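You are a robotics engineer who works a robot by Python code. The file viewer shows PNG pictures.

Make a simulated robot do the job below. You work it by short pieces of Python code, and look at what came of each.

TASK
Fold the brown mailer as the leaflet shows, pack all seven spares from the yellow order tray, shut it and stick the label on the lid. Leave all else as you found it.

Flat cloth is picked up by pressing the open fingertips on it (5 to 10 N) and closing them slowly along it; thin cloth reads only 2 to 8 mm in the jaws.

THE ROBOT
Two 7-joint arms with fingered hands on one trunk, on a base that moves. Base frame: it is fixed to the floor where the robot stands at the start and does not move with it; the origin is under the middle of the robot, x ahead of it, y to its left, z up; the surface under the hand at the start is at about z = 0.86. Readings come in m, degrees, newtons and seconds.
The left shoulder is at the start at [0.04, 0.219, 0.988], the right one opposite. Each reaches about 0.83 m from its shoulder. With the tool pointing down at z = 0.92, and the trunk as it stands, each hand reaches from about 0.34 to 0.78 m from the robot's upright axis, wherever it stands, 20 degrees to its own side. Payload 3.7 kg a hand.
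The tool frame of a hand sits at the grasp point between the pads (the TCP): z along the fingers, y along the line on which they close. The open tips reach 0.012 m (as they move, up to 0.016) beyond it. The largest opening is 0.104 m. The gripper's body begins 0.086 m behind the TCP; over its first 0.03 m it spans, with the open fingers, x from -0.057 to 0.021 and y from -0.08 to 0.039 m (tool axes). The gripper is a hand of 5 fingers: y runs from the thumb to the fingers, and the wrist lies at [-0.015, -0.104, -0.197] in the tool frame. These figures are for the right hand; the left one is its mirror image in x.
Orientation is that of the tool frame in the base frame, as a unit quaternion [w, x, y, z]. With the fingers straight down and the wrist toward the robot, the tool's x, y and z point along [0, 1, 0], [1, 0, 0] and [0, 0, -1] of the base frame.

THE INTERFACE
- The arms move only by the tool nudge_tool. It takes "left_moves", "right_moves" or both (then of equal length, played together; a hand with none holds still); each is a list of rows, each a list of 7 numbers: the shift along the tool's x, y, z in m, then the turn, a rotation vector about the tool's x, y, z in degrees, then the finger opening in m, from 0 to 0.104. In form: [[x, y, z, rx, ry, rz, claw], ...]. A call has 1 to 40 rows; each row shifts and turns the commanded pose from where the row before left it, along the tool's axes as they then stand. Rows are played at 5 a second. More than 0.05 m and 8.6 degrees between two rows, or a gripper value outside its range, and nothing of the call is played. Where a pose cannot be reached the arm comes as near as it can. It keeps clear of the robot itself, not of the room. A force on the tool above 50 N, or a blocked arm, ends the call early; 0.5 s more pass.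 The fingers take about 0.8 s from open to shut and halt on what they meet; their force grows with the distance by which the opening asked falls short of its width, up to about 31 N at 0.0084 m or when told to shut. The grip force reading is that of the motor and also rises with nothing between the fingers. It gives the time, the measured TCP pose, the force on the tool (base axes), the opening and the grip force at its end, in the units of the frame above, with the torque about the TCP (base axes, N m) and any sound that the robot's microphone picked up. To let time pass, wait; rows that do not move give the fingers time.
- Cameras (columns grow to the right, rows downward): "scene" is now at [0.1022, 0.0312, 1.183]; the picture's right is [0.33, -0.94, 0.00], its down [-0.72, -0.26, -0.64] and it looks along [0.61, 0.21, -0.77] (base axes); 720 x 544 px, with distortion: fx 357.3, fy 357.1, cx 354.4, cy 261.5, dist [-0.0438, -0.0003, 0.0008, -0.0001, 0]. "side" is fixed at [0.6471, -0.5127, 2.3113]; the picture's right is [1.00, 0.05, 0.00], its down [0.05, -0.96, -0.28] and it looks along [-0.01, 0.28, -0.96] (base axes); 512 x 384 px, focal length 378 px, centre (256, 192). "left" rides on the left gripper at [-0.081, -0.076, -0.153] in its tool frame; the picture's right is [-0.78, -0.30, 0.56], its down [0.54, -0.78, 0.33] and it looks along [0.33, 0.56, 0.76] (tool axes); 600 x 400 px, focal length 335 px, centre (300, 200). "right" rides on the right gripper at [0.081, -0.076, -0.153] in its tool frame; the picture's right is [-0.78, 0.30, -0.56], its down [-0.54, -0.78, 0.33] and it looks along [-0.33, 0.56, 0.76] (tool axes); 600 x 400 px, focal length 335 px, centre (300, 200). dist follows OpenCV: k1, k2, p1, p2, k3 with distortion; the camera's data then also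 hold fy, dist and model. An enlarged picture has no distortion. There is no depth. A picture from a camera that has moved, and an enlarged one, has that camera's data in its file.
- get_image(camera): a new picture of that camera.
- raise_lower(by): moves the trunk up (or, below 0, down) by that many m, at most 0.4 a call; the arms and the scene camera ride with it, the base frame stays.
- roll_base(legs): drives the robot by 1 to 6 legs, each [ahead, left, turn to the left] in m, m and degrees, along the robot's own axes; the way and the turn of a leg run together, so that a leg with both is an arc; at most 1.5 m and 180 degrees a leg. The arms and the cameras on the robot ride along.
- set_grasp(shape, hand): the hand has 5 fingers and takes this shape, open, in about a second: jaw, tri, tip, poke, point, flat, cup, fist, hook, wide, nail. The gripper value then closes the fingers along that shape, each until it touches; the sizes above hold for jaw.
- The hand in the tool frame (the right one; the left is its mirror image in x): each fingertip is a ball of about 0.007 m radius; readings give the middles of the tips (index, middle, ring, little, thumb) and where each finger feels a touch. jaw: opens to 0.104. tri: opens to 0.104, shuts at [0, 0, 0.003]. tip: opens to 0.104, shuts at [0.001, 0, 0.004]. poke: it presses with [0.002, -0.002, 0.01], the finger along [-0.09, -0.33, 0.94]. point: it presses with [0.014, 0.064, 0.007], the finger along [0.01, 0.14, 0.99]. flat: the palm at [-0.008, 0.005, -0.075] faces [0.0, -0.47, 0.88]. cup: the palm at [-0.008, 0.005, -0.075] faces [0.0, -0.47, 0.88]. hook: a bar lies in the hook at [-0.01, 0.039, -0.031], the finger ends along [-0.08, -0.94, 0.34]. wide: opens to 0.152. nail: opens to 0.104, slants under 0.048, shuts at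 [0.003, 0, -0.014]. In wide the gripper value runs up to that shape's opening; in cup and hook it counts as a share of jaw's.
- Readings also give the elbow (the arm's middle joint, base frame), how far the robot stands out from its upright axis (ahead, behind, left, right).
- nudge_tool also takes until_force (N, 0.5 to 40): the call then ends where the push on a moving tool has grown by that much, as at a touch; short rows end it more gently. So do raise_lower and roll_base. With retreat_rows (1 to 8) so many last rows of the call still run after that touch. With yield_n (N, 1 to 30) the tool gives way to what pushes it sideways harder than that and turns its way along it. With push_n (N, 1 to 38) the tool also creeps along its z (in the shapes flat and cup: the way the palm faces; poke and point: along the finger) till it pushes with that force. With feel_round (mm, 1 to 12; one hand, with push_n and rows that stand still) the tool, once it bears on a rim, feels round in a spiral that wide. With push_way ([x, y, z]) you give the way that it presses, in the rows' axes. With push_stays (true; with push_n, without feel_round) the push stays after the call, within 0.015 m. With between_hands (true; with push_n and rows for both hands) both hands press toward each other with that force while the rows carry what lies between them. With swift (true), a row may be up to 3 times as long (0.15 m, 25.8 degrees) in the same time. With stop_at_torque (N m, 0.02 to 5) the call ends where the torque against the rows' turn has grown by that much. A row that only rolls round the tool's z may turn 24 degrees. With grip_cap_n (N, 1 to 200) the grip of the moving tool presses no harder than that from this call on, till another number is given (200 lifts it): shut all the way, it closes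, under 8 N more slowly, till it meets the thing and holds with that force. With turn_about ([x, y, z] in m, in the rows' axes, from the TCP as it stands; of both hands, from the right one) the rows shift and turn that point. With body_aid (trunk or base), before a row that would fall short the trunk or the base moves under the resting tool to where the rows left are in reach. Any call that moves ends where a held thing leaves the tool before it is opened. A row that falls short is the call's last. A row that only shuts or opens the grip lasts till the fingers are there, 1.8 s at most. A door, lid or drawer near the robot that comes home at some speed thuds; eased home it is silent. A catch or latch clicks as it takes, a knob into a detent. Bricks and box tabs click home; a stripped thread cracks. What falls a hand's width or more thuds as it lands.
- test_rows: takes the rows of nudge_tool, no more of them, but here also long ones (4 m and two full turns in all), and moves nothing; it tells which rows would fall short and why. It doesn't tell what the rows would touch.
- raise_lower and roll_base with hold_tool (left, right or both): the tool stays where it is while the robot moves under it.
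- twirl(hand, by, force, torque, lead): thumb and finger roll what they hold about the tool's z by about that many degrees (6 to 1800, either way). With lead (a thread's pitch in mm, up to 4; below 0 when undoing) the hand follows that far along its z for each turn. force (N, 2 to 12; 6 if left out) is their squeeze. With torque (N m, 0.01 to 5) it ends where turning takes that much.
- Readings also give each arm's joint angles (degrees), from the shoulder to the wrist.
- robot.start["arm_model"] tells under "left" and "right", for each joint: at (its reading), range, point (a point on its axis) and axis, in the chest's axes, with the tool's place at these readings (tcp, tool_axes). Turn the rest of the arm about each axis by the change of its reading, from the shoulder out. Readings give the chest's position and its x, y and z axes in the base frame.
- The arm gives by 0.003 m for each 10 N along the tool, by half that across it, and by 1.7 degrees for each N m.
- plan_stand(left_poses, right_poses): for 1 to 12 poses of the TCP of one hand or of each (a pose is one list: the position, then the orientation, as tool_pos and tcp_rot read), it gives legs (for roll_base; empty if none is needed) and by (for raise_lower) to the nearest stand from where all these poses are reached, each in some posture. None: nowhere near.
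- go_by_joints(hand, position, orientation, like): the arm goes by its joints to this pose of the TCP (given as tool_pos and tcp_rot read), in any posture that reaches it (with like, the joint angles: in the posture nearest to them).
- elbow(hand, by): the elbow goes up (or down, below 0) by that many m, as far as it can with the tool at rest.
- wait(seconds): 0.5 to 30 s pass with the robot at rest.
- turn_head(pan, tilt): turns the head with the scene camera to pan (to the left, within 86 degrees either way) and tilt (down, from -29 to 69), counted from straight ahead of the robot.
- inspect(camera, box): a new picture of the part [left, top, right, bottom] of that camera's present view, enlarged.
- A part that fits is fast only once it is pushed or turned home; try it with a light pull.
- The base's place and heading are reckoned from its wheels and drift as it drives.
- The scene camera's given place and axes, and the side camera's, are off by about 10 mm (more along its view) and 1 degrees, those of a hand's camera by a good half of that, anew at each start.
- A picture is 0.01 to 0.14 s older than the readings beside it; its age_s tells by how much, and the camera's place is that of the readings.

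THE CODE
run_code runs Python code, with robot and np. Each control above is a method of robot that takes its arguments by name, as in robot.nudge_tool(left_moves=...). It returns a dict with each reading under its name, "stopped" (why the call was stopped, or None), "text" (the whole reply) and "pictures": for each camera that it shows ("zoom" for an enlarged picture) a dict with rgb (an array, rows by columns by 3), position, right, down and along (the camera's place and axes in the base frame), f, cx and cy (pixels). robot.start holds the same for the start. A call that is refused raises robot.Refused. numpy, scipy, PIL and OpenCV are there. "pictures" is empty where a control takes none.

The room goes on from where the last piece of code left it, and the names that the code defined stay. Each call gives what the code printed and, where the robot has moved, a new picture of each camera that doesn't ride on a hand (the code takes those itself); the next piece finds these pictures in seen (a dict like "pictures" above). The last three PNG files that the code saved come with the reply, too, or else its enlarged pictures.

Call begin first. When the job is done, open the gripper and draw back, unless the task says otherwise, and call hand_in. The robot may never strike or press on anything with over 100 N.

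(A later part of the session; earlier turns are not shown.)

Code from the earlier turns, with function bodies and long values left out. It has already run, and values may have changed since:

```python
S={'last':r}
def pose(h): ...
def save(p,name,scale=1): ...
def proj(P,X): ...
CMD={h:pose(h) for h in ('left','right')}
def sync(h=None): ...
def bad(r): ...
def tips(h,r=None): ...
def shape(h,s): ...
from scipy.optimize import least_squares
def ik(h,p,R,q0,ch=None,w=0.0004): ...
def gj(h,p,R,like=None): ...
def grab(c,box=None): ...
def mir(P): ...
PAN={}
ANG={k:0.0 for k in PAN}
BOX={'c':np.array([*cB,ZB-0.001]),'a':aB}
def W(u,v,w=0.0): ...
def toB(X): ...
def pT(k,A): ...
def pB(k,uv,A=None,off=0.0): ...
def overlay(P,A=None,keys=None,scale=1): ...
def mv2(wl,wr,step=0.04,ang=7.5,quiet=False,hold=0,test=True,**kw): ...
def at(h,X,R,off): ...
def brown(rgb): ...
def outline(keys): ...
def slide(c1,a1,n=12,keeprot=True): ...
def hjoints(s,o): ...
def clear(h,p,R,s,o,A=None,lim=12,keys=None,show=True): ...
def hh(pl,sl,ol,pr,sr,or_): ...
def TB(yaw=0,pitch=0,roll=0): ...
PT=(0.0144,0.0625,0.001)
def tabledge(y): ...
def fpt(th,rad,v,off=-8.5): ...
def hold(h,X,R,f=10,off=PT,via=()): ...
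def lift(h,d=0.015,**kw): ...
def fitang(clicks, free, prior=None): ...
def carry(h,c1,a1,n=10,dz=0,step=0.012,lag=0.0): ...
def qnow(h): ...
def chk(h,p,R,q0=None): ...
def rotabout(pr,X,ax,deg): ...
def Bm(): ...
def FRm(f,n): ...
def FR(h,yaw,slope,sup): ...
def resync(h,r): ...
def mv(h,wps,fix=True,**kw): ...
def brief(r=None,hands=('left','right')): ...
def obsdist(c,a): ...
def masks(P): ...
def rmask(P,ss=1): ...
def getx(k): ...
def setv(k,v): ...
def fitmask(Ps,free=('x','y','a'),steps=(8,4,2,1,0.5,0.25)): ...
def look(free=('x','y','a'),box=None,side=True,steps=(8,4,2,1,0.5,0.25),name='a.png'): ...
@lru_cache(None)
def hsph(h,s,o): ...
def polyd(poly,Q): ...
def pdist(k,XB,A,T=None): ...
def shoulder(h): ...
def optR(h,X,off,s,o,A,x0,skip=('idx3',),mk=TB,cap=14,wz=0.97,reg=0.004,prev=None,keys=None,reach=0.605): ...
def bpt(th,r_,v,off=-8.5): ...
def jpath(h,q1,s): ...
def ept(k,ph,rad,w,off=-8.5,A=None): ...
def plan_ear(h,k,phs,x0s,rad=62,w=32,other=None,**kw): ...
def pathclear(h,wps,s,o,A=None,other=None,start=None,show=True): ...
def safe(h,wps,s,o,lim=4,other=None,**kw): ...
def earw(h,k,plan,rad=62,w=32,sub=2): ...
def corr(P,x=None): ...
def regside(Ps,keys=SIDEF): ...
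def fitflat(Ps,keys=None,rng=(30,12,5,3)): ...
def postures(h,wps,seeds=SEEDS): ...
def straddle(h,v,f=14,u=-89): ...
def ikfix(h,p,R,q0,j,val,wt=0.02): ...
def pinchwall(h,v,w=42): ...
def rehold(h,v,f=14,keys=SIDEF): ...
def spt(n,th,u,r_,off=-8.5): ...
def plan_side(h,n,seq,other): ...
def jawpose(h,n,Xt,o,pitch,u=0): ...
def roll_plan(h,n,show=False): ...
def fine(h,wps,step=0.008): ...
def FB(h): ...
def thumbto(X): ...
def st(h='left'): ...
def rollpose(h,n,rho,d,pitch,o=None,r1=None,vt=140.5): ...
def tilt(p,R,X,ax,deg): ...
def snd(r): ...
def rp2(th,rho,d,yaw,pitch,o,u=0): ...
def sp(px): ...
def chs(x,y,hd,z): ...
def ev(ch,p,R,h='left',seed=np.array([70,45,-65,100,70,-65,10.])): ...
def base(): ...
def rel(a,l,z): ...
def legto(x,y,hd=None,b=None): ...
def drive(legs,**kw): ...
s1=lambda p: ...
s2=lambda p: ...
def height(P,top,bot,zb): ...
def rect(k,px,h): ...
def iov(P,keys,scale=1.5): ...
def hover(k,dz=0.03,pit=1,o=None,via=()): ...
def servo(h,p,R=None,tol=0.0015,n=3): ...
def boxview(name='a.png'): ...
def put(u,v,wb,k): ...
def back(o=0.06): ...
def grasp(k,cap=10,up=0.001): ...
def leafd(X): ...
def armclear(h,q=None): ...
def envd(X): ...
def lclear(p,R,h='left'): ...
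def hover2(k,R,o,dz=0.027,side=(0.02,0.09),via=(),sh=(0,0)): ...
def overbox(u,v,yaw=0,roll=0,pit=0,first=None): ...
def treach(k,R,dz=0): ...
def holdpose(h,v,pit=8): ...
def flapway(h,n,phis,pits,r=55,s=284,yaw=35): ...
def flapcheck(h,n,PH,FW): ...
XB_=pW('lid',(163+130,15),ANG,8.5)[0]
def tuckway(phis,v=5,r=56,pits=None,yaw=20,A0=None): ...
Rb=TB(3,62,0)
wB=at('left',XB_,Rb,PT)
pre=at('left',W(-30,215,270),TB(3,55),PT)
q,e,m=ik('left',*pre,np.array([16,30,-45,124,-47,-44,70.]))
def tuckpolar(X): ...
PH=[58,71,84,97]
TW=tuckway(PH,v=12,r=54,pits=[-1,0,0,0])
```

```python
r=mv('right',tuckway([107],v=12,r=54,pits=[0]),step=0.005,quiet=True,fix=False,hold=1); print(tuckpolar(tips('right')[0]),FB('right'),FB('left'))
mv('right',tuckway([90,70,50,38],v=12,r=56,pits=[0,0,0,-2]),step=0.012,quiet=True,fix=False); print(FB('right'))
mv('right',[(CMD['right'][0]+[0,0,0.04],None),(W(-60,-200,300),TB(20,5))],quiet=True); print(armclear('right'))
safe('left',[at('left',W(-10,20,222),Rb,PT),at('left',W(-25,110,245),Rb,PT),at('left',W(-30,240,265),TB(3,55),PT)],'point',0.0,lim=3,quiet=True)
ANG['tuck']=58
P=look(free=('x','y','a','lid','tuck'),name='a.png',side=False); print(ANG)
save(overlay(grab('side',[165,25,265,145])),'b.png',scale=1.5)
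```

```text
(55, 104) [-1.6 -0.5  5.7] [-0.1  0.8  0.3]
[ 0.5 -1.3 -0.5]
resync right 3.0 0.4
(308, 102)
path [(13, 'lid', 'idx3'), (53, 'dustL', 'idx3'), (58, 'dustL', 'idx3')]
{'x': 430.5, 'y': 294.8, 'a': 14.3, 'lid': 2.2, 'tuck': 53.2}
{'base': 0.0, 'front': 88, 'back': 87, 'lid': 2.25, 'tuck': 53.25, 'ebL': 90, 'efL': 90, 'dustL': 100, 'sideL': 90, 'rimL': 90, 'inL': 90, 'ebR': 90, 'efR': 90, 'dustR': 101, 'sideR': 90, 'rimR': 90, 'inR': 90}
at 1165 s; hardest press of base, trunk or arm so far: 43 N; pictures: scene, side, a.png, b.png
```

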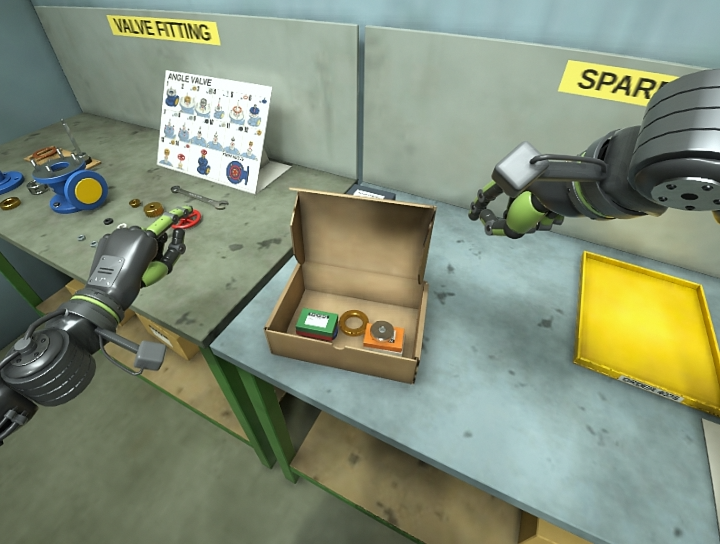

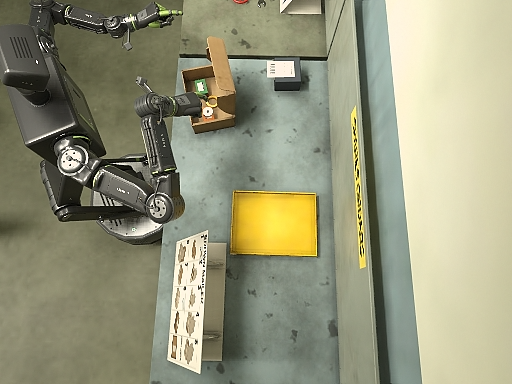

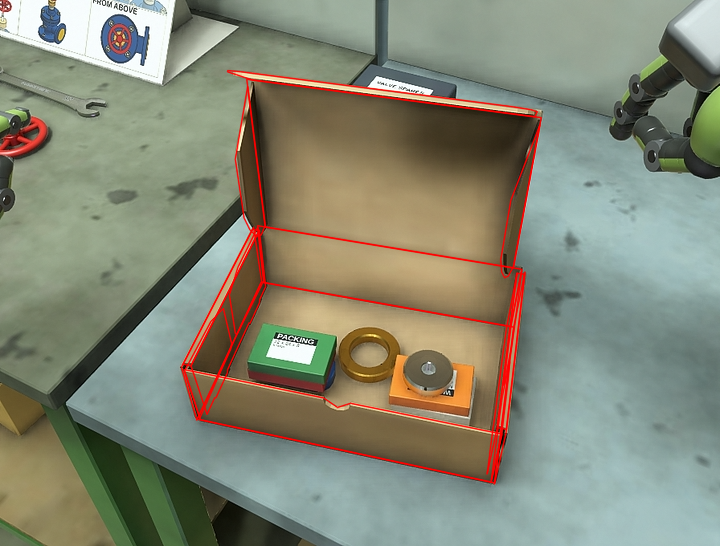

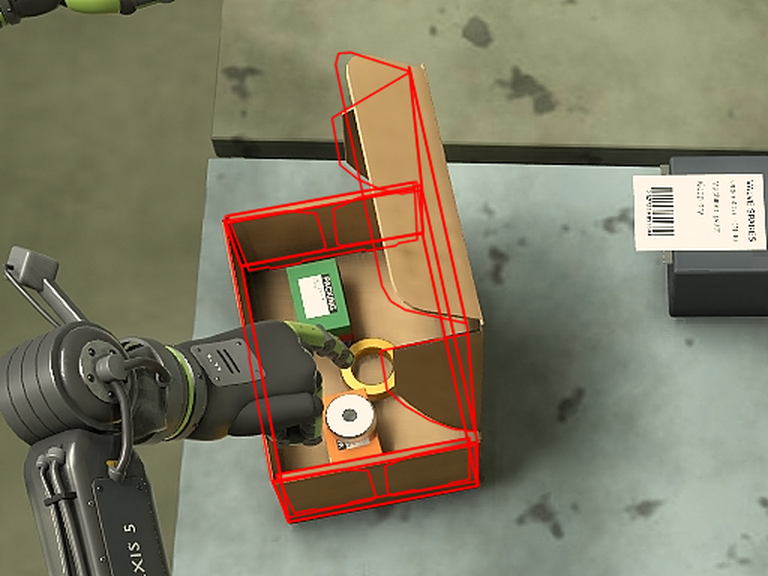

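```python
import inspect as _i
print(brief() if False else '')
print(BOX, ANG)
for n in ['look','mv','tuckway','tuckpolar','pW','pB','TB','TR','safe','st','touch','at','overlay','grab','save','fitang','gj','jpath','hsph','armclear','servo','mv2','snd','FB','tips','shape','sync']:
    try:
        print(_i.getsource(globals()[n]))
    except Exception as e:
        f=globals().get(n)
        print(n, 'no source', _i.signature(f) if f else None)
```

```text
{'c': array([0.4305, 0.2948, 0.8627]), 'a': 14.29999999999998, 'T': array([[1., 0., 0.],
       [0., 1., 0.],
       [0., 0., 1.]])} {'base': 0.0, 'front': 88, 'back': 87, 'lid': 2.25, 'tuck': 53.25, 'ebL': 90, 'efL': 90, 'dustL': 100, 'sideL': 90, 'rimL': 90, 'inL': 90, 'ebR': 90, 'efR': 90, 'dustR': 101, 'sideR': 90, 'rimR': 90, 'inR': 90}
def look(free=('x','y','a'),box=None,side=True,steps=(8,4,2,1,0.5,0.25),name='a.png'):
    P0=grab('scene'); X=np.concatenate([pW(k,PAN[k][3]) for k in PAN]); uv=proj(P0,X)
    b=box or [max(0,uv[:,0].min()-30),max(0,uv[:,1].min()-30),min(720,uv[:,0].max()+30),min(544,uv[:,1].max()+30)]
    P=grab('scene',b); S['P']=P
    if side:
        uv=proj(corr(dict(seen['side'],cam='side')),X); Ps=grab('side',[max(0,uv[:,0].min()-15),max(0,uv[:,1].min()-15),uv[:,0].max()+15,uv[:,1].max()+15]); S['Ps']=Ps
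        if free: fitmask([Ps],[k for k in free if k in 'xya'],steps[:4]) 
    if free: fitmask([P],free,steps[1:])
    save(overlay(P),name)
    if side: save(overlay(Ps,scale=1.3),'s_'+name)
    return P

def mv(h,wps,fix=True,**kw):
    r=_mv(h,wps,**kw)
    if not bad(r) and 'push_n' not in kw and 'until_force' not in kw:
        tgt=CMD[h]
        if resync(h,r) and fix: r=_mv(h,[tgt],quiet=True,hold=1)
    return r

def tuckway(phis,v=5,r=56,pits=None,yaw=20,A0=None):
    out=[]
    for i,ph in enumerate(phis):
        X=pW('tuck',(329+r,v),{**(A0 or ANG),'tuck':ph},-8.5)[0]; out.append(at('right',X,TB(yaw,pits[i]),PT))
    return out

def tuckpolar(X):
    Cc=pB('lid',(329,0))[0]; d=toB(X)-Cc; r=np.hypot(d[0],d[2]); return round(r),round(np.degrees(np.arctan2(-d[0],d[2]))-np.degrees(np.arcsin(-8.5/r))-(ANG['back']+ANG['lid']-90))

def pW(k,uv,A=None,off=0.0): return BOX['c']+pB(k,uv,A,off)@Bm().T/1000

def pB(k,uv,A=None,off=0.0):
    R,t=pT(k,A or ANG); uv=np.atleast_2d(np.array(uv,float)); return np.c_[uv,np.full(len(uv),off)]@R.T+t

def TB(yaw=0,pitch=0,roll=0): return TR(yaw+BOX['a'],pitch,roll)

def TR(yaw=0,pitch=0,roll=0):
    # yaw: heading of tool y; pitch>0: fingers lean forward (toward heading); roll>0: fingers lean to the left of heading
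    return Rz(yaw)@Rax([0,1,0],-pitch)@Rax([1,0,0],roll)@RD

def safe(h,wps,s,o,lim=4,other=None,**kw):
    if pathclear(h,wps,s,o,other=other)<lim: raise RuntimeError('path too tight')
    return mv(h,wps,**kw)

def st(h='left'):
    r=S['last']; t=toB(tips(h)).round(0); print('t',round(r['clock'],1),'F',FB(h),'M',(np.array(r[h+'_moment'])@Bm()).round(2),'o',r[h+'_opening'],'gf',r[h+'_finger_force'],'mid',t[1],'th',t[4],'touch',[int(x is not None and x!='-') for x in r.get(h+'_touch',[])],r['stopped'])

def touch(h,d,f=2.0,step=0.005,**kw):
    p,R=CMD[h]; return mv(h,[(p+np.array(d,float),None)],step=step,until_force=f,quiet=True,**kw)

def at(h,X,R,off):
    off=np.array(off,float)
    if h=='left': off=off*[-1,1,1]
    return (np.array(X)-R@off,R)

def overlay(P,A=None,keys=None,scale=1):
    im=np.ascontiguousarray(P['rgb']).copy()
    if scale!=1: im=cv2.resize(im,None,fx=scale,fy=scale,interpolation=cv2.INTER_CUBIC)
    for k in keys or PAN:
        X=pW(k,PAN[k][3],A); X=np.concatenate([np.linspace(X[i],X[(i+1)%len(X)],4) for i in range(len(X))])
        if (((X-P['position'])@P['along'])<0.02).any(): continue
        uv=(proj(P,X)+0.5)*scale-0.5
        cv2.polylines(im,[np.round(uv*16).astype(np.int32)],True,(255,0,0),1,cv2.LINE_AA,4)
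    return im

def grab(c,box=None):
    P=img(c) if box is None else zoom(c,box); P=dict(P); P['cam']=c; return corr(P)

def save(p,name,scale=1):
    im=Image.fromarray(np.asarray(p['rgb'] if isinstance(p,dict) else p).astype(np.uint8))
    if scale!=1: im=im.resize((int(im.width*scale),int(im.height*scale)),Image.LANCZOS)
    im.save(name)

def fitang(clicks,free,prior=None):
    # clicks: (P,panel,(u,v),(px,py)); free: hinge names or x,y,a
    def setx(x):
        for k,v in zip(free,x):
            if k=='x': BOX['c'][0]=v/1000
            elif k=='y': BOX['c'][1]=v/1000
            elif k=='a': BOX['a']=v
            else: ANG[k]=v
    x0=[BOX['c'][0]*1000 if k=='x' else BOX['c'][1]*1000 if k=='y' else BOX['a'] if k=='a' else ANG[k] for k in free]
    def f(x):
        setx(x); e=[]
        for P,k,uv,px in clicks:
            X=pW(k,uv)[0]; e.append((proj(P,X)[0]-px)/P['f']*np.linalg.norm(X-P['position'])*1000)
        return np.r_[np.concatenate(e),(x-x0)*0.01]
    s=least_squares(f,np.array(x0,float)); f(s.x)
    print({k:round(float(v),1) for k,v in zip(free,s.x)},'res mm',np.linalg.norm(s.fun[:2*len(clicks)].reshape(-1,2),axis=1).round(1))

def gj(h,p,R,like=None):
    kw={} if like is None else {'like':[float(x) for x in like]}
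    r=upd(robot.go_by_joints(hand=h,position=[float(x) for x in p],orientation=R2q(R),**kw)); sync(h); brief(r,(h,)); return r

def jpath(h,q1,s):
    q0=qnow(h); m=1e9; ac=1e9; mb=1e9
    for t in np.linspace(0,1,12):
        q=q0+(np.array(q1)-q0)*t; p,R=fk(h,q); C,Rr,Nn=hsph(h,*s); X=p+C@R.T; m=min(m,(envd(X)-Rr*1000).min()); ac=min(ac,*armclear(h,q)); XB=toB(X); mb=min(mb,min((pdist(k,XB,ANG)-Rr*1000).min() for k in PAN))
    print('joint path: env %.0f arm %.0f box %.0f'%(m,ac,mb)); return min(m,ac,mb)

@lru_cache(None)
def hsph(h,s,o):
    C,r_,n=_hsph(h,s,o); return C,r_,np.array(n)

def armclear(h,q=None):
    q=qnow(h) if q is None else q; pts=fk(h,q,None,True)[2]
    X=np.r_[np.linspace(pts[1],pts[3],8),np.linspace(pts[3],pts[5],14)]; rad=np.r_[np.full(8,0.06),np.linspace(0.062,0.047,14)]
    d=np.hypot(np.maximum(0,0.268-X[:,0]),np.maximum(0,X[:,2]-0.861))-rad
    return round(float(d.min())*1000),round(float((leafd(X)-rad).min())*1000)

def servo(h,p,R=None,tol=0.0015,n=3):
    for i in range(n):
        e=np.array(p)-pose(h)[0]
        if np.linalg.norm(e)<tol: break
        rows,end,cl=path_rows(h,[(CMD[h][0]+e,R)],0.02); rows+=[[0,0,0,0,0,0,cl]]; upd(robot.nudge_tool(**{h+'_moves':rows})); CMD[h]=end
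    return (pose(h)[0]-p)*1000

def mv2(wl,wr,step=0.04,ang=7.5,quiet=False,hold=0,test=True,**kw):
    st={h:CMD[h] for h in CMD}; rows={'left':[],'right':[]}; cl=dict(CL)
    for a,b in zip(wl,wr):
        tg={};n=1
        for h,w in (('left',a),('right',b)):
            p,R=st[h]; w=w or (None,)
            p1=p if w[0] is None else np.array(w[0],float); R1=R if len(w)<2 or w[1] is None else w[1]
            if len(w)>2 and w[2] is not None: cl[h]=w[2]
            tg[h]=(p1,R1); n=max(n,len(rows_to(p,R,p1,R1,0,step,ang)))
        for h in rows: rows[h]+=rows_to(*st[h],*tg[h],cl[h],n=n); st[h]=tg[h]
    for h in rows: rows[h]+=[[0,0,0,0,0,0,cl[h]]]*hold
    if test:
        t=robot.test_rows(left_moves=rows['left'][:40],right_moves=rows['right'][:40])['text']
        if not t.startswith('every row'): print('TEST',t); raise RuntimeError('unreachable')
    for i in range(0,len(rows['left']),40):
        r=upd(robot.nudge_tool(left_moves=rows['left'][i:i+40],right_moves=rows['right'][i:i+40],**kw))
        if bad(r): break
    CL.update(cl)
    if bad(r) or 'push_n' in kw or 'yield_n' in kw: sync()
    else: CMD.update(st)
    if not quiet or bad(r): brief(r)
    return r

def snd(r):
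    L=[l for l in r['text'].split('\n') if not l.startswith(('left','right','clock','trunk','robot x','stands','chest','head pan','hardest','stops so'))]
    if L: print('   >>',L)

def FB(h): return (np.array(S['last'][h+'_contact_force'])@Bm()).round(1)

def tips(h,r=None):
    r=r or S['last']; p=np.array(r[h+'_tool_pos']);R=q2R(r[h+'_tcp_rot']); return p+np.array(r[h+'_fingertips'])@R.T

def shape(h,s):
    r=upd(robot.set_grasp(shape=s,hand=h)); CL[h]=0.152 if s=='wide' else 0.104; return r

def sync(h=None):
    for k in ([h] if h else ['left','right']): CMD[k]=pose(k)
at 1165 s; hardest press of base, trunk or arm so far: 43 N; pictures: none, as the robot has not moved
```

```python
P=grab('scene'); save(P,'full.png',1.4)
look(('x','y','a','lid','tuck'))
print(BOX,ANG)
```

```text
{'x': 441.5, 'y': 296.8, 'a': 14.7}
{'x': 430.8, 'y': 294.8, 'a': 14.5, 'lid': 1.5, 'tuck': 55.2}
{'c': array([0.4308, 0.2948, 0.8627]), 'a': 14.49999999999998, 'T': array([[1., 0., 0.],
       [0., 1., 0.],
       [0., 0., 1.]])} {'base': 0.0, 'front': 88, 'back': 87, 'lid': 1.5, 'tuck': 55.25, 'ebL': 90, 'efL': 90, 'dustL': 100, 'sideL': 90, 'rimL': 90, 'inL': 90, 'ebR': 90, 'efR': 90, 'dustR': 101, 'sideR': 90, 'rimR': 90, 'inR': 90}
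at 1165 s; hardest press of base, trunk or arm so far: 43 N; pictures: full.png, a.png, s_a.png
```

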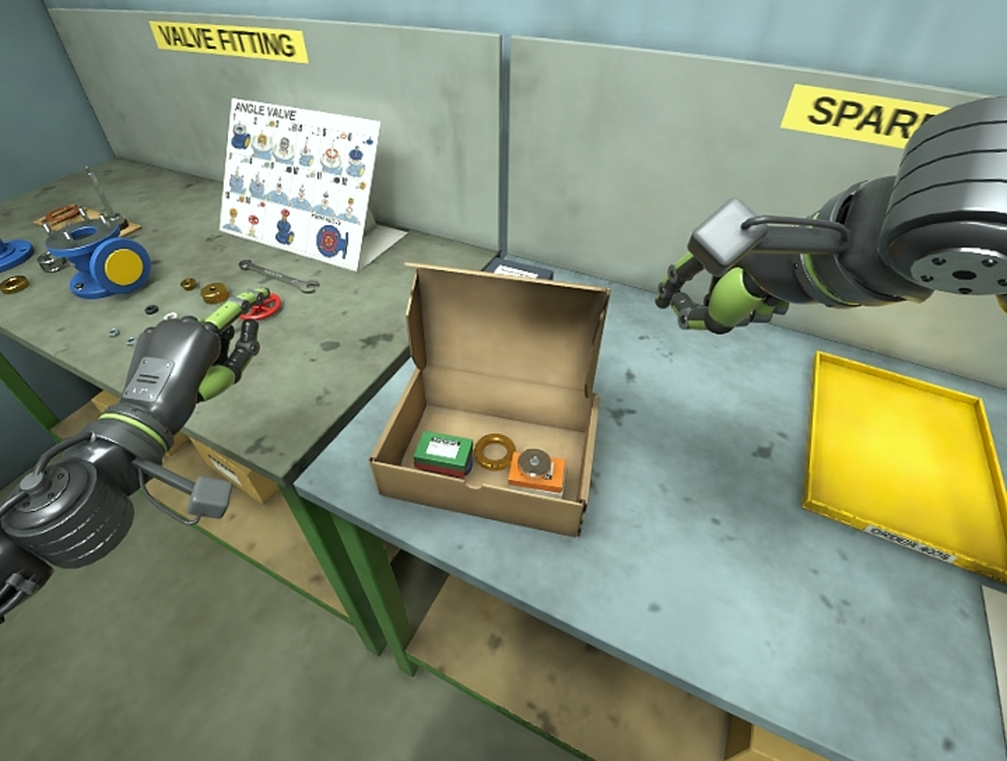

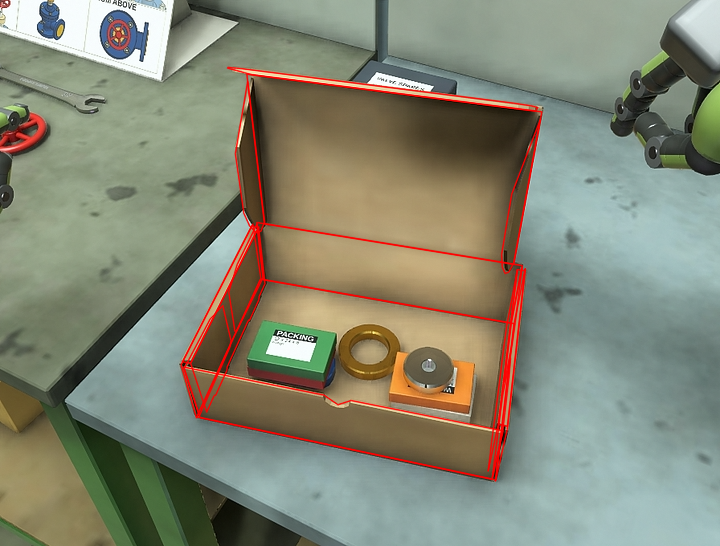

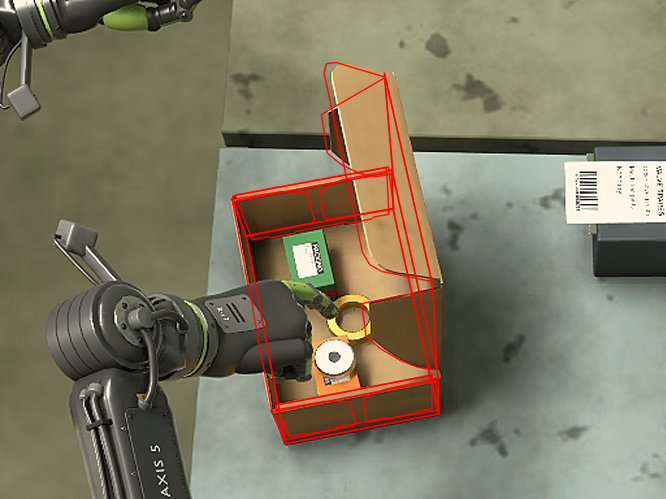

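```python
save(grab('left'),'l.png'); 
print({k:PAN[k][3] for k in ['tuck','dustL','front']})
print('hinge',pB('lid',(163,0)).round(1),'crease',pB('lid',(329,0)).round(1),'front top',pB('front',PAN['front'][3]).round(1))
for ph in (100,105,110,115):
    A={**ANG,'tuck':ph}
    poly=np.array(PAN['tuck'][3],float); X=np.concatenate([np.linspace(poly[i],poly[(i+1)%len(poly)],20) for i in range(len(poly))])
    XB=pB('tuck',X,A); print(ph,[round(float(pdist(k,XB,A).min()),1) for k in ('dustL','dustR')])
for o in (0.104,0.09,0.075,0.06): print(o,(hjoints('jaw',o)[[0,1,2,4]]*1000).round(0).tolist())
```

```text
{'tuck': [(329, -116), (385, -116), (397, -111), (402, -99), (402, 99), (397, 111), (385, 116), (329, 116)], 'dustL': [(165, 121), (170, 140), (185, 158), (210, 177), (236, 190), (298, 190), (322, 121)], 'front': [(-85, -129), (-163, -129), (-163, -11), (-153, 0), (-163, 11), (-163, 129), (-85, 129)]}
hinge [[89.1  0.  77.9]] crease [[ 93.4   0.  243.8]] front top [[ -85.  -129.     0. ]
 [ -87.7 -129.    78. ]
 [ -87.7  -11.    78. ]
 [ -87.4    0.    68. ]
 [ -87.7   11.    78. ]
 [ -87.7  129.    78. ]
 [ -85.   129.     0. ]]
100 [7.6, 7.6]
105 [7.2, 7.2]
110 [5.0, 5.0]
115 [-0.7, -0.8]
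0.104 [[[8.0, 44.0, -32.0], [7.0, 52.0, -9.0], [6.0, 58.0, 3.0]], [[-11.0, 62.0, -41.0], [-11.0, 64.0, -14.0], [-11.0, 59.0, 4.0]], [[-28.0, 52.0, -40.0], [-28.0, 58.0, -15.0], [-28.0, 59.0, 0.0]], [[4.0, -42.0, -49.0], [2.0, -54.0, -16.0], [0.0, -60.0, 2.0]]]
0.09 [[[8.0, 40.0, -31.0], [7.0, 47.0, -9.0], [6.0, 51.0, 3.0]], [[-11.0, 59.0, -40.0], [-11.0, 59.0, -13.0], [-11.0, 52.0, 4.0]], [[-28.0, 48.0, -39.0], [-28.0, 52.0, -14.0], [-28.0, 52.0, 0.0]], [[4.0, -41.0, -49.0], [2.0, -49.0, -16.0], [0.0, -53.0, 2.0]]]
0.075 [[[8.0, 36.0, -31.0], [7.0, 41.0, -8.0], [6.0, 44.0, 3.0]], [[-11.0, 54.0, -38.0], [-11.0, 52.0, -12.0], [-11.0, 44.0, 4.0]], [[-28.0, 45.0, -38.0], [-28.0, 46.0, -14.0], [-28.0, 45.0, 0.0]], [[4.0, -38.0, -48.0], [2.0, -44.0, -16.0], [0.0, -45.0, 2.0]]]
0.06 [[[8.0, 33.0, -31.0], [7.0, 35.0, -8.0], [6.0, 36.0, 3.0]], [[-11.0, 50.0, -36.0], [-11.0, 46.0, -11.0], [-11.0, 37.0, 4.0]], [[-28.0, 41.0, -37.0], [-28.0, 40.0, -13.0], [-28.0, 37.0, 0.0]], [[4.0, -36.0, -48.0], [2.0, -38.0, -16.0], [0.0, -38.0, 2.0]]]
at 1165 s; hardest press of base, trunk or arm so far: 43 N; pictures: l.png
```

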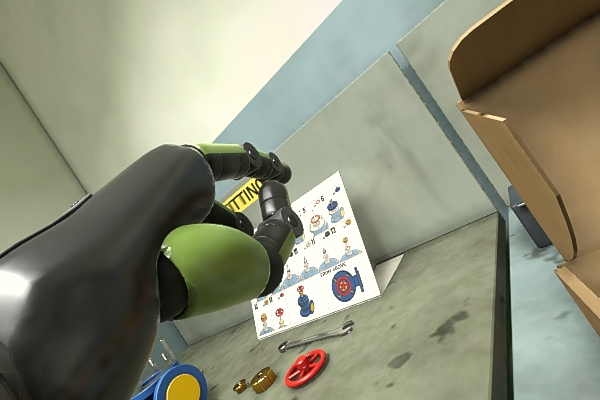

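```python
from scipy.optimize import minimize
def AA(th,ph): return {**ANG,'lid':th+90-ANG['back'],'tuck':ph}
def sd(k,XB,A):
    R,t=pT(k,A); L=(XB-t)@R; return L  # s,v,off
def closepose(th,ph,pit,o,yaw=5,v=0,r=None,a=None):
    # returns TCP so that thumb tip is on the tuck's outer face and the first finger on the lid's outer face
    A=AA(th,ph); R=TB(yaw,pit); C,Rr,Nn=hsph('right','jaw',o); Nn=np.array(Nn)
    fi=np.array([n[:3] in('idx','mid','rin','lit') for n in Nn]); ti=np.array([n[:2]=='th' for n in Nn]); J=hjoints('jaw',o)
    def geo(x):
        p=W(x[0],v,x[1]); p=p-Bm()[:,1]*((R@J[4,2])@Bm()[:,1]); XB=toB(p+C@R.T); T=toB(p+J[:,2]@R.T)
        return p,XB,T
    def f(x):
        p,XB,T=geo(x); Ll=sd('lid',T[:3],A); Lt=sd('tuck',T[4:5],A)
        e1=(-Ll[:,2]).min()-8.3
        e2=(-Lt[0,2]-8.8) if a is None else (Ll[1,0]-163-a)
        return [e1,e2]
    c=pB('lid',(329,0),A)[0]; s=least_squares(f,[c[0],c[2]-30]); p,XB,T=geo(s.x)
    Ll=sd('lid',T[:3],A); Lt=sd('tuck',T[4:5],A)
    tipm=np.min(np.linalg.norm(C[:,None]-J[None,:,2],axis=2),axis=1)>0.008
    D=np.array([pdist(k,XB,A) for k in PAN])-Rr*1000; D2=D[:,tipm]; i,j=np.unravel_index(D2.argmin(),D2.shape)
    fr=(pdist('front',XB,A)-Rr*1000).min(); tt=pB('tuck',(402,0),A)[0]
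    print('th',th,'ph',ph,'pit',pit,'o',o,'| TCP',toB(p).round(0),'a',round(Ll[1,0]-163),'r',round(Lt[0,0]-329),'thgap',round(-Lt[0,2]-8.8),'other',round(D2[i,j],1),list(PAN)[i],Nn[tipm][j],'front',round(fr),'tucktip',tt.round(0)[[0,2]])
    return (p,R,o)
for pit in (-25,-15,-5):
    closepose(0,55,pit,0.104,a=148)
for th,pit in ((10,-15),(20,-10),(30,-5),(40,0),(48,0)):
    closepose(th,55,pit,0.104,a=145)
for o in (0.104,0.08,0.065):
  for th,ph,pit in ((50,65,0),(52,80,0),(54,95,0),(56,108,0),(56,108,-10),(70,108,14),(70,108,4)):
    closepose(th,ph,pit,o)
```

```text
th 0 ph 55 pit -25 o 0.104 | TCP [ 47.   5. 254.] a 148 r 99 thgap -37 other 0.3 lid idx2 front 207 tucktip [ 29. 286.]
th 0 ph 55 pit -15 o 0.104 | TCP [ 43.   5. 245.] a 148 r 94 thgap -57 other -2.0 lid idx2 front 186 tucktip [ 29. 286.]
th 0 ph 55 pit -5 o 0.104 | TCP [ 41.   5. 235.] a 148 r 85 thgap -75 other -4.8 tuck idx2 front 166 tucktip [ 29. 286.]
th 10 ph 55 pit -15 o 0.104 | TCP [ 17.   5. 242.] a 145 r 97 thgap -39 other 0.3 lid idx2 front 175 tucktip [ -6. 272.]
th 20 ph 55 pit -10 o 0.104 | TCP [ -9.   5. 232.] a 145 r 99 thgap -29 other 1.5 lid idx2 front 155 tucktip [-38. 253.]
th 30 ph 55 pit -5 o 0.104 | TCP [-34.   5. 218.] a 145 r 99 thgap -18 other 2.6 lid idx2 front 135 tucktip [-67. 228.]
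th 40 ph 55 pit 0 o 0.104 | TCP [-57.   5. 199.] a 145 r 99 thgap -8 other 3.7 lid idx2 front 114 tucktip [-90. 199.]
th 48 ph 55 pit 0 o 0.104 | TCP [-72.   5. 186.] a 145 r 96 thgap 8 other 5.5 lid idx2 front 107 tucktip [-105.  173.]
th 50 ph 65 pit 0 o 0.104 | TCP [-52.   5. 162.] a 114 r 77 thgap 0 other 5.9 lid idx2 front 78 tucktip [-104.  154.]
th 52 ph 80 pit 0 o 0.104 | TCP [-37.   5. 145.] a 91 r 65 thgap 0 other 4.7 tuck th3 front 58 tucktip [-96. 131.]
th 54 ph 95 pit 0 o 0.104 | TCP [-24.   5. 132.] a 72 r 59 thgap 0 other 2.2 tuck th3 front 44 tucktip [-83. 113.]
th 56 ph 108 pit 0 o 0.104 | TCP [-13.   5. 121.] a 57 r 56 thgap 0 other -6.2 tuck th1 front 37 tucktip [-69. 101.]
th 56 ph 108 pit -10 o 0.104 | TCP [ -8.   5. 129.] a 53 r 37 thgap 0 other -8.8 tuck th2 front 55 tucktip [-69. 101.]
th 70 ph 108 pit 14 o 0.104 | TCP [-21.   5.  95.] a 57 r 56 thgap 0 other -6.2 tuck th1 front 4 tucktip [-69.  62.]
th 70 ph 108 pit 4 o 0.104 | TCP [-18.   5. 104.] a 53 r 37 thgap 0 other -8.9 tuck th2 front 16 tucktip [-69.  62.]
th 50 ph 65 pit 0 o 0.08 | TCP [-49.   4. 169.] a 125 r 60 thgap 0 other 7.1 lid idx2 front 82 tucktip [-104.  154.]
th 52 ph 80 pit 0 o 0.08 | TCP [-38.   4. 155.] a 107 r 50 thgap 0 other 7.5 lid idx2 front 67 tucktip [-96. 131.]
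th 54 ph 95 pit 0 o 0.08 | TCP [-28.   4. 144.] a 93 r 45 thgap 0 other 6.7 tuck th2 front 57 tucktip [-83. 113.]
th 56 ph 108 pit 0 o 0.08 | TCP [-21.   4. 135.] a 81 r 42 thgap 0 other 2.2 tuck th2 front 50 tucktip [-69. 101.]
th 56 ph 108 pit -10 o 0.08 | TCP [-17.   4. 141.] a 78 r 27 thgap 0 other -1.9 tuck th2 front 65 tucktip [-69. 101.]
th 70 ph 108 pit 14 o 0.08 | TCP [-32.   4. 106.] a 81 r 42 thgap 0 other 2.2 tuck th2 front 13 tucktip [-69.  62.]
th 70 ph 108 pit 4 o 0.08 | TCP [-29.   4. 113.] a 78 r 27 thgap 0 other -1.9 tuck th2 front 25 tucktip [-69.  62.]
th 50 ph 65 pit 0 o 0.065 | TCP [-47.   4. 174.] a 132 r 50 thgap 0 other 7.9 lid idx2 front 86 tucktip [-104.  154.]
th 52 ph 80 pit 0 o 0.065 | TCP [-38.   4. 161.] a 117 r 41 thgap 0 other 8.2 lid idx2 front 74 tucktip [-96. 131.]
th 54 ph 95 pit 0 o 0.065 | TCP [-31.   4. 151.] a 106 r 36 thgap 0 other 8.5 lid idx2 front 65 tucktip [-83. 113.]
th 56 ph 108 pit 0 o 0.065 | TCP [-26.   4. 143.] a 96 r 34 thgap 0 other 4.3 tuck th2 front 59 tucktip [-69. 101.]
th 56 ph 108 pit -10 o 0.065 | TCP [-23.   3. 148.] a 94 r 21 thgap 0 other 1.2 tuck th2 front 71 tucktip [-69. 101.]
th 70 ph 108 pit 14 o 0.065 | TCP [-39.   3. 113.] a 96 r 34 thgap 0 other 4.3 tuck th2 front 19 tucktip [-69.  62.]
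th 70 ph 108 pit 4 o 0.065 | TCP [-37.   3. 119.] a 94 r 21 thgap 0 other 1.2 tuck th2 front 31 tucktip [-69.  62.]
at 1165 s; hardest press of base, trunk or arm so far: 43 N; pictures: none, as the robot has not moved
```

```python
import io,contextlib
def q_(f,*a,**k):
    with contextlib.redirect_stdout(io.StringIO()): return f(*a,**k)
print(qnow('right').round(0), robot.start['arm_model']['right'].keys() if isinstance(robot.start['arm_model']['right'],dict) else None)
for yaw in (5,15):
  for p0 in (-25,-15):
    A1=[q_(closepose,th,55,pit,0.104,yaw=yaw,a=a) for th,pit,a in ((0,p0,152),(10,p0,150),(20,-13,147),(30,-10,145),(40,-5,145),(48,-3,145))]
    A2=[q_(closepose,th,ph,pit,0.078,yaw=yaw) for th,ph,pit in ((50,60,-3),(52,80,0),(54,95,1),(56,107,2),(62,107,8),(69,107,15))]
    pre=(A1[0][0]+[0,0,0.03],A1[0][1])
    print('yaw',yaw,'p0',p0); postures('right',[pre]+A1+A2)
```

```text
[ 96.  55. -66. 128.  72. -92.  62.] dict_keys(['at', 'range', 'point', 'axis', 'slides', 'tcp', 'tool_axes'])
yaw 5 p0 -25
0 margin 21 arm [227 242] [107.  -2. -92.  39.  94. -94.  48.] -> [  86.   12. -101.  105.   32.  -93.  106.]
1 margin 21 arm [227 274] [ 109.   -2.  -98.   39.  -80.   92. -132.] -> [ 101.    6. -117.  105. -136.   83.  -61.]
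yaw 5 p0 -15
0 margin 22 arm [227 242] [109.   5. -95.  59.  88. -87.  62.] -> [  86.   12. -101.  105.   32.  -93.  106.]
1 margin 28 arm [227 274] [ 111.    5.  -99.   59.  -88.   84. -118.] -> [ 101.    6. -117.  105. -136.   83.  -61.]
yaw 15 p0 -25
0 margin 17 arm [228 212] [106.  -6. -89.  32.  92. -93.  36.] -> [ 79.  16. -94. 108.  26. -88.  93.]
1 margin 17 arm [228 257] [ 108.   -6.  -95.   32.  -82.   92. -144.] -> [  99.   11. -114.  108. -142.   77.  -69.]
yaw 15 p0 -15
0 margin 27 arm [228 212] [107.   4. -92.  57.  87. -85.  50.] -> [ 79.  16. -94. 108.  26. -88.  93.]
1 margin 22 arm [228 257] [ 110.    4.  -97.   57.  -88.   82. -130.] -> [  99.   11. -114.  108. -142.   77.  -69.]
at 1165 s; hardest press of base, trunk or arm so far: 43 N; pictures: none, as the robot has not moved
```

```python
def camP(h,p,R):
    s=1 if h=='right' else -1
    pos=np.array([0.081*s,-0.076,-0.153]); ri=np.array([-0.78,0.30*s,-0.56*s]); dn=np.array([-0.54*s,-0.78,0.33]); al=np.array([-0.33*s,0.56,0.76])
    return dict(position=p+R@pos,right=R@ri,down=R@dn,along=R@al,f=335,cx=300,cy=200)
q0=qnow('left'); res=[]
for yaw in (-40,-55,-70):
  for pit in (0,15,30):
    for roll in (-15,0,15):
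      for cam in ((-110,400,260),(-70,420,280),(-150,380,240)):
        R=TB(yaw,pit,roll); p=W(*cam)-R@np.array([-0.081,-0.076,-0.153])
        P=camP('left',p,R); uv=proj(P,np.array([W(-85,0,90),W(-60,120,150),W(85,120,80)]))
        if uv[:,0].min()<300 or uv[:,0].max()>590 or uv[:,1].max()>390 or uv[:,1].min()<10: continue
        q,e,m=ik('left',p,R,q0)
        if e>0.02: continue
        C,Rr,Nn=hsph('left','point',0.104); X=p+C@R.T
        res.append((round(m),yaw,pit,roll,cam,toB(p).round(0),uv.round(0).tolist(),armclear('left',q),round((envd(X)-Rr*1000).min()),round(toB(X)[:,1].min()),q.round(0)))
res.sort(key=lambda x:-x[0])
for r in res[:10]: print(r)
print(q0.round(0))
```

```text
(41, -55, 30, 0, (-150, 380, 240), array([ -2., 310., 145.]), [[554.0, 18.0], [471.0, 38.0], [367.0, 159.0]], (224, 740), 167, 257, array([ 69.,  47., -64.,  44., -40.,  74.,  94.]))
(30, -55, 30, -15, (-150, 380, 240), array([-32., 279., 132.]), [[472.0, 97.0], [405.0, 99.0], [301.0, 191.0]], (199, 740), 152, 228, array([ 74.,  44., -79.,  37., -28.,  85.,  96.]))
(30, -70, 30, 0, (-150, 380, 240), array([-25., 274., 145.]), [[445.0, 80.0], [382.0, 99.0], [305.0, 212.0]], (220, 740), 167, 218, array([ 76.,  44., -79.,  40., -30.,  85.,  85.]))
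[ 12.  69. -26. 128. -24. -34.  88.]
at 1165 s; hardest press of base, trunk or arm so far: 43 N; pictures: none, as the robot has not moved
```

```python
R=TB(-62,20,-5); p=W(-150,380,240)-R@np.array([-0.081,-0.076,-0.153])
P=camP('left',p,R); print(proj(P,np.array([W(-85,0,90),W(-60,120,150),W(85,120,80)])).round(0),toB(p).round(0))
qs=postures('left',[(p,R)])
for q in qs: jpath('left',q,('point',0.104))
```

```text
[[440.  14.]
 [372.  28.]
 [283. 145.]] [-31. 300. 116.]
0 margin 33 arm [220 740] [ 77.  45. -80.  41. -38.  82.  92.] -> [ 77.  45. -80.  41. -38.  82.  92.]
1 margin 25 arm [220 740] [ 64.  40. -43.  41. 112. -90. -81.] -> [ 64.  40. -43.  41. 112. -90. -81.]
2 margin 0 arm [220 740] [  98.   38. -146.   41. -164.  -78. -106.] -> [  98.   38. -146.   41. -164.  -78. -106.]
joint path: env 117 arm 159 box 74
joint path: env 2 arm 203 box 117
joint path: env 63 arm 70 box 57
at 1165 s; hardest press of base, trunk or arm so far: 43 N; pictures: none, as the robot has not moved
```

```python
R=TB(-60,36,-10); p=W(-160,390,230)-R@np.array([-0.081,-0.076,-0.153])
P=camP('left',p,R); print(proj(P,np.array([W(-85,0,90),W(-60,120,150),W(85,120,80)])).round(0),toB(p).round(0))
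qs=postures('left',[(p,R)])
m=jpath('left',qs[0],('point',0.104))
if m>40:
    gj('left',p,R,qs[0]); P=grab('left'); save(overlay(P,scale=1.5),'l.png')
```

```text
[[469. 114.]
 [400. 118.]
 [309. 216.]] [-35. 279. 141.]
0 margin 28 arm [194 740] [ 73.  45. -78.  37. -24.  87.  89.] -> [ 73.  45. -78.  37. -24.  87.  89.]
1 margin 19 arm [194 740] [ 60.  37. -29.  37. 117. -96. -81.] -> [ 60.  37. -29.  37. 117. -96. -81.]
2 margin 4 arm [194 740] [  90.   41. -133.   37. -160.  -87. -105.] -> [  90.   41. -133.   37. -160.  -87. -105.]
joint path: env 124 arm 146 box 80
t 1168.0 stopped: None
  left [0.3278, 0.5558, 1.0025] y [ 0.57 -0.58  0.59] z [ 0.28 -0.54 -0.79] F [0.0, -0.7, 0.4] open 0.0 gf 0.0 J [72.1, 45.5, -75.8, 38.8, -24.5, 86.3, 89.9] el [-0.0035, 0.5494, 1.1473]
   armclear [(194, 739)]
at 1168 s; hardest press of base, trunk or arm so far: 43 N; pictures: scene, side, l.png
```

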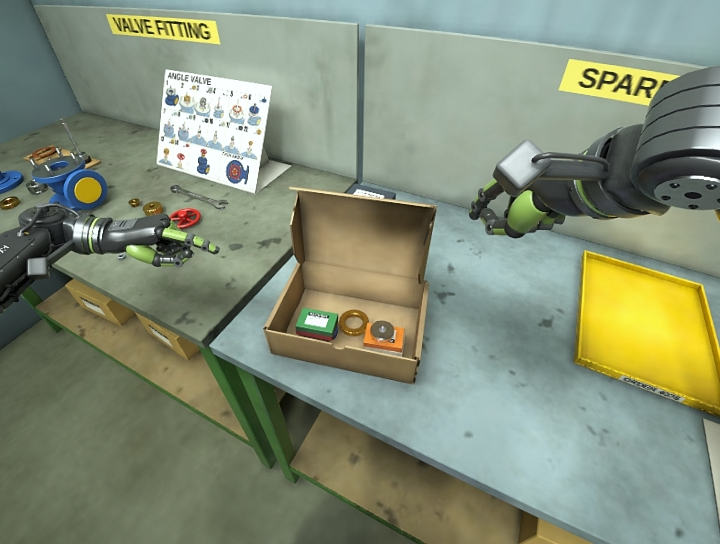

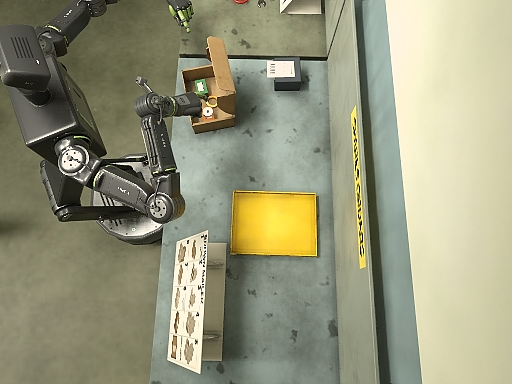

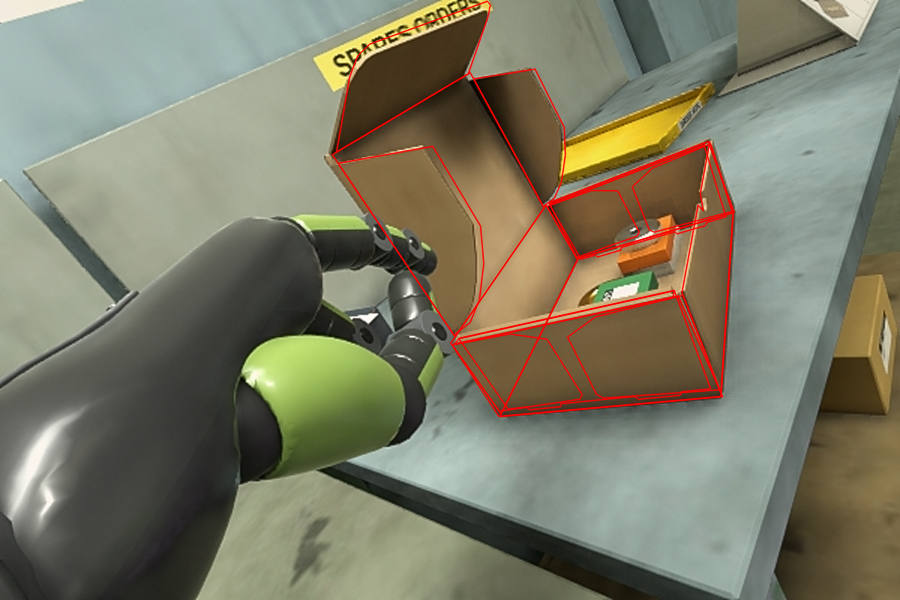

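```python
ANG['lid']=0.0
shape('right','jaw'); sync('right')
YAW=8
w0=closepose(-5,55,-20,0.104,yaw=YAW,a=152)
up=(w0[0]+[0,0,0.065],w0[1]); mid=(W(-20,-120,345),TB(15,-5))
wps=[mid,up,(w0[0],w0[1])]
pathclear('right',wps,'jaw',0.104)
postures('right',wps)
safe('right',wps[:2],'jaw',0.104,lim=10)
save(overlay(grab('left'),scale=1.5),'l.png'); save(overlay(grab('right'),scale=1.5),'r.png')
```

```text
th -5 ph 55 pit -20 o 0.104 | TCP [ 59.   8. 252.] a 152 r 95 thgap -53 other -2.0 lid idx2 front 205 tucktip [ 48. 290.]
path [(39, 'tuck', 'idx3'), (32, 'tuck', 'idx3'), (4, 'lid', 'idx2')]
0 margin 21 arm [327 229] [122.  34. -94. 100.  89. -85.  64.] -> [104.   2. -92.  49.  88. -87.  52.]
1 margin 21 arm [329 235] [ 124.   34.  -96.  100.  -89.   84. -116.] -> [ 106.    2.  -98.   49.  -86.   85. -128.]
path [(39, 'tuck', 'idx3'), (32, 'tuck', 'idx3')]
t 1171.7 stopped: None
  right [0.4906, 0.3145, 1.1777] y [ 0.87  0.36 -0.34] z [-0.31 -0.14 -0.94] F [0.0, -0.7, 0.3] open 0.0973 gf 0.1 J [105.4, -1.8, -77.7, 39.2, 78.1, -97.6, 44.6] el [0.3526, 0.0331, 1.3053]
   armclear [(331, 336)]
resync right 6.2 0.4
at 1174 s; hardest press of base, trunk or arm so far: 43 N; pictures: scene, side, l.png, r.png
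```

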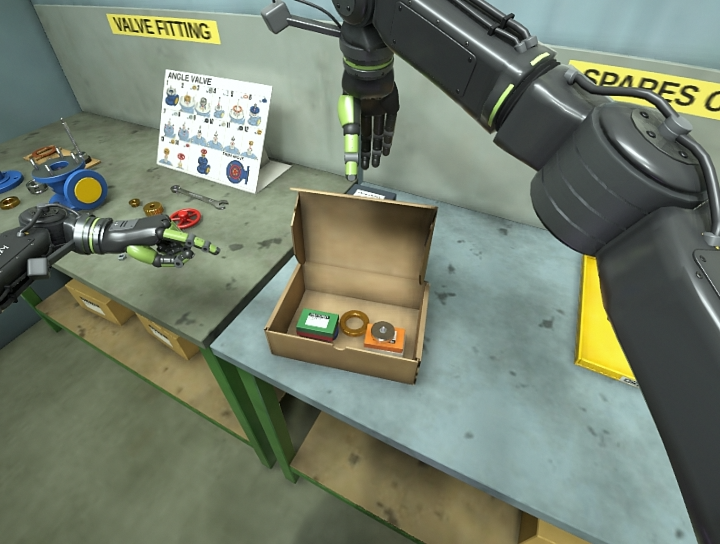

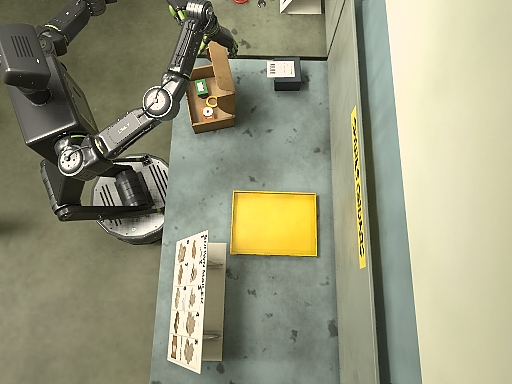

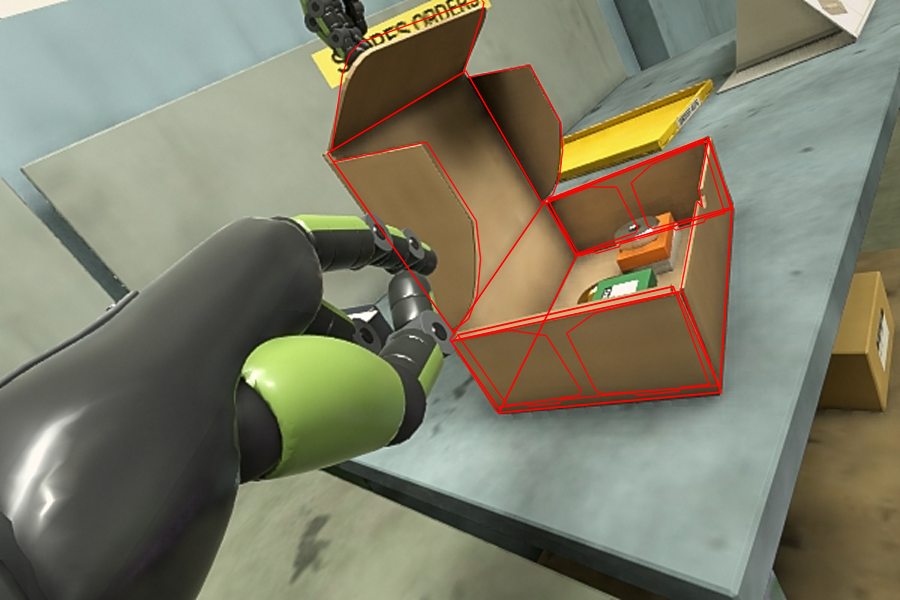

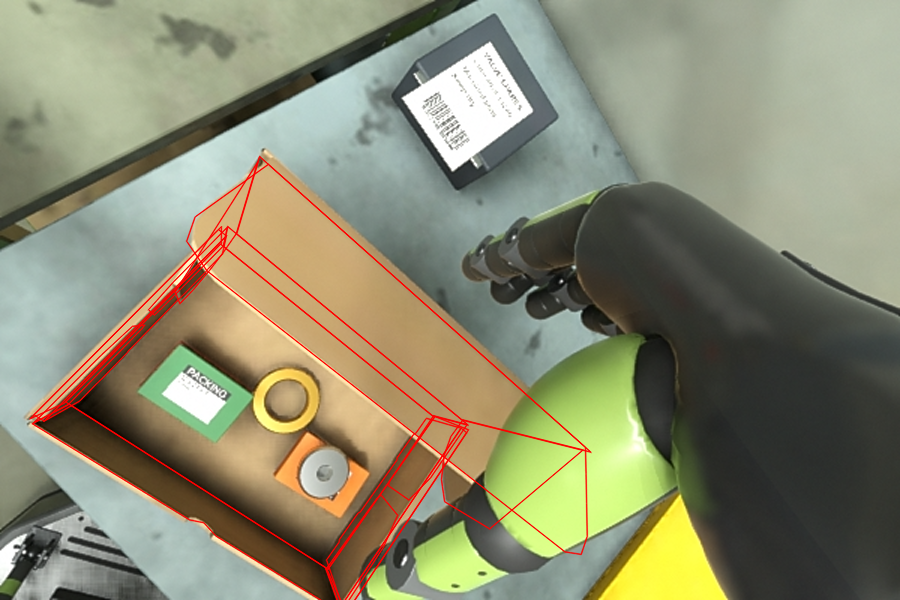

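```python
S['Plab0']=grab('right')
mv('right',[(w0[0]+Bm()[:,0]*0.004,w0[1])],step=0.012,quiet=True); st('right')
for th,pit,a in ((3,-20,152),(12,-18,150),(21,-14,147),(30,-10,145)):
    w=q_(closepose,th,55,pit,0.104,yaw=YAW,a=a); r=mv('right',[w],step=0.010,quiet=True,fix=False); st('right'); snd(r)
    if bad(r) or np.linalg.norm(FB('right'))>8: break
ANG.update(AA(th,55))
save(overlay(grab('left'),scale=1.5),'l.png'); save(overlay(grab('right'),scale=1.5),'r.png')
```

```text
resync right 3.3 0.2
t 1178.2 F [-0.9 -0.1 -0.5] M [-0.02  0.01 -0.02] o 0.0973 gf 0.1 mid [118.   4. 230.] th [  6.  -1. 273.] touch [] None
t 1179.4 F [ 0.2  0.7 -0.6] M [-0.02 -0.03 -0.02] o 0.0973 gf 0.1 mid [ 94.   4. 231.] th [-18.  -1. 275.] touch [1, 0, 0, 0, 0] None
t 1181.4 F [ 1.2 -0.1 -0.9] M [ 0.01  0.01 -0.04] o 0.094 gf 0.1 mid [ 69.   6. 228.] th [-45.   1. 268.] touch [1, 0, 0, 0, 0] None
t 1182.8 F [ 0.8 -0.1  2.9] M [ 0.03 -0.11 -0.01] o 0.0951 gf 0.1 mid [ 46.   7. 220.] th [-70.   3. 251.] touch [1, 0, 0, 0, 0] None
t 1184.1 F [ 1.8 -0.5  1.1] M [-0.   -0.08  0.01] o 0.0945 gf 0.0 mid [ 26.   6. 211.] th [-92.   2. 235.] touch [1, 0, 0, 0, 0] None
at 1185 s; hardest press of base, trunk or arm so far: 43 N; pictures: scene, side, l.png, r.png
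```

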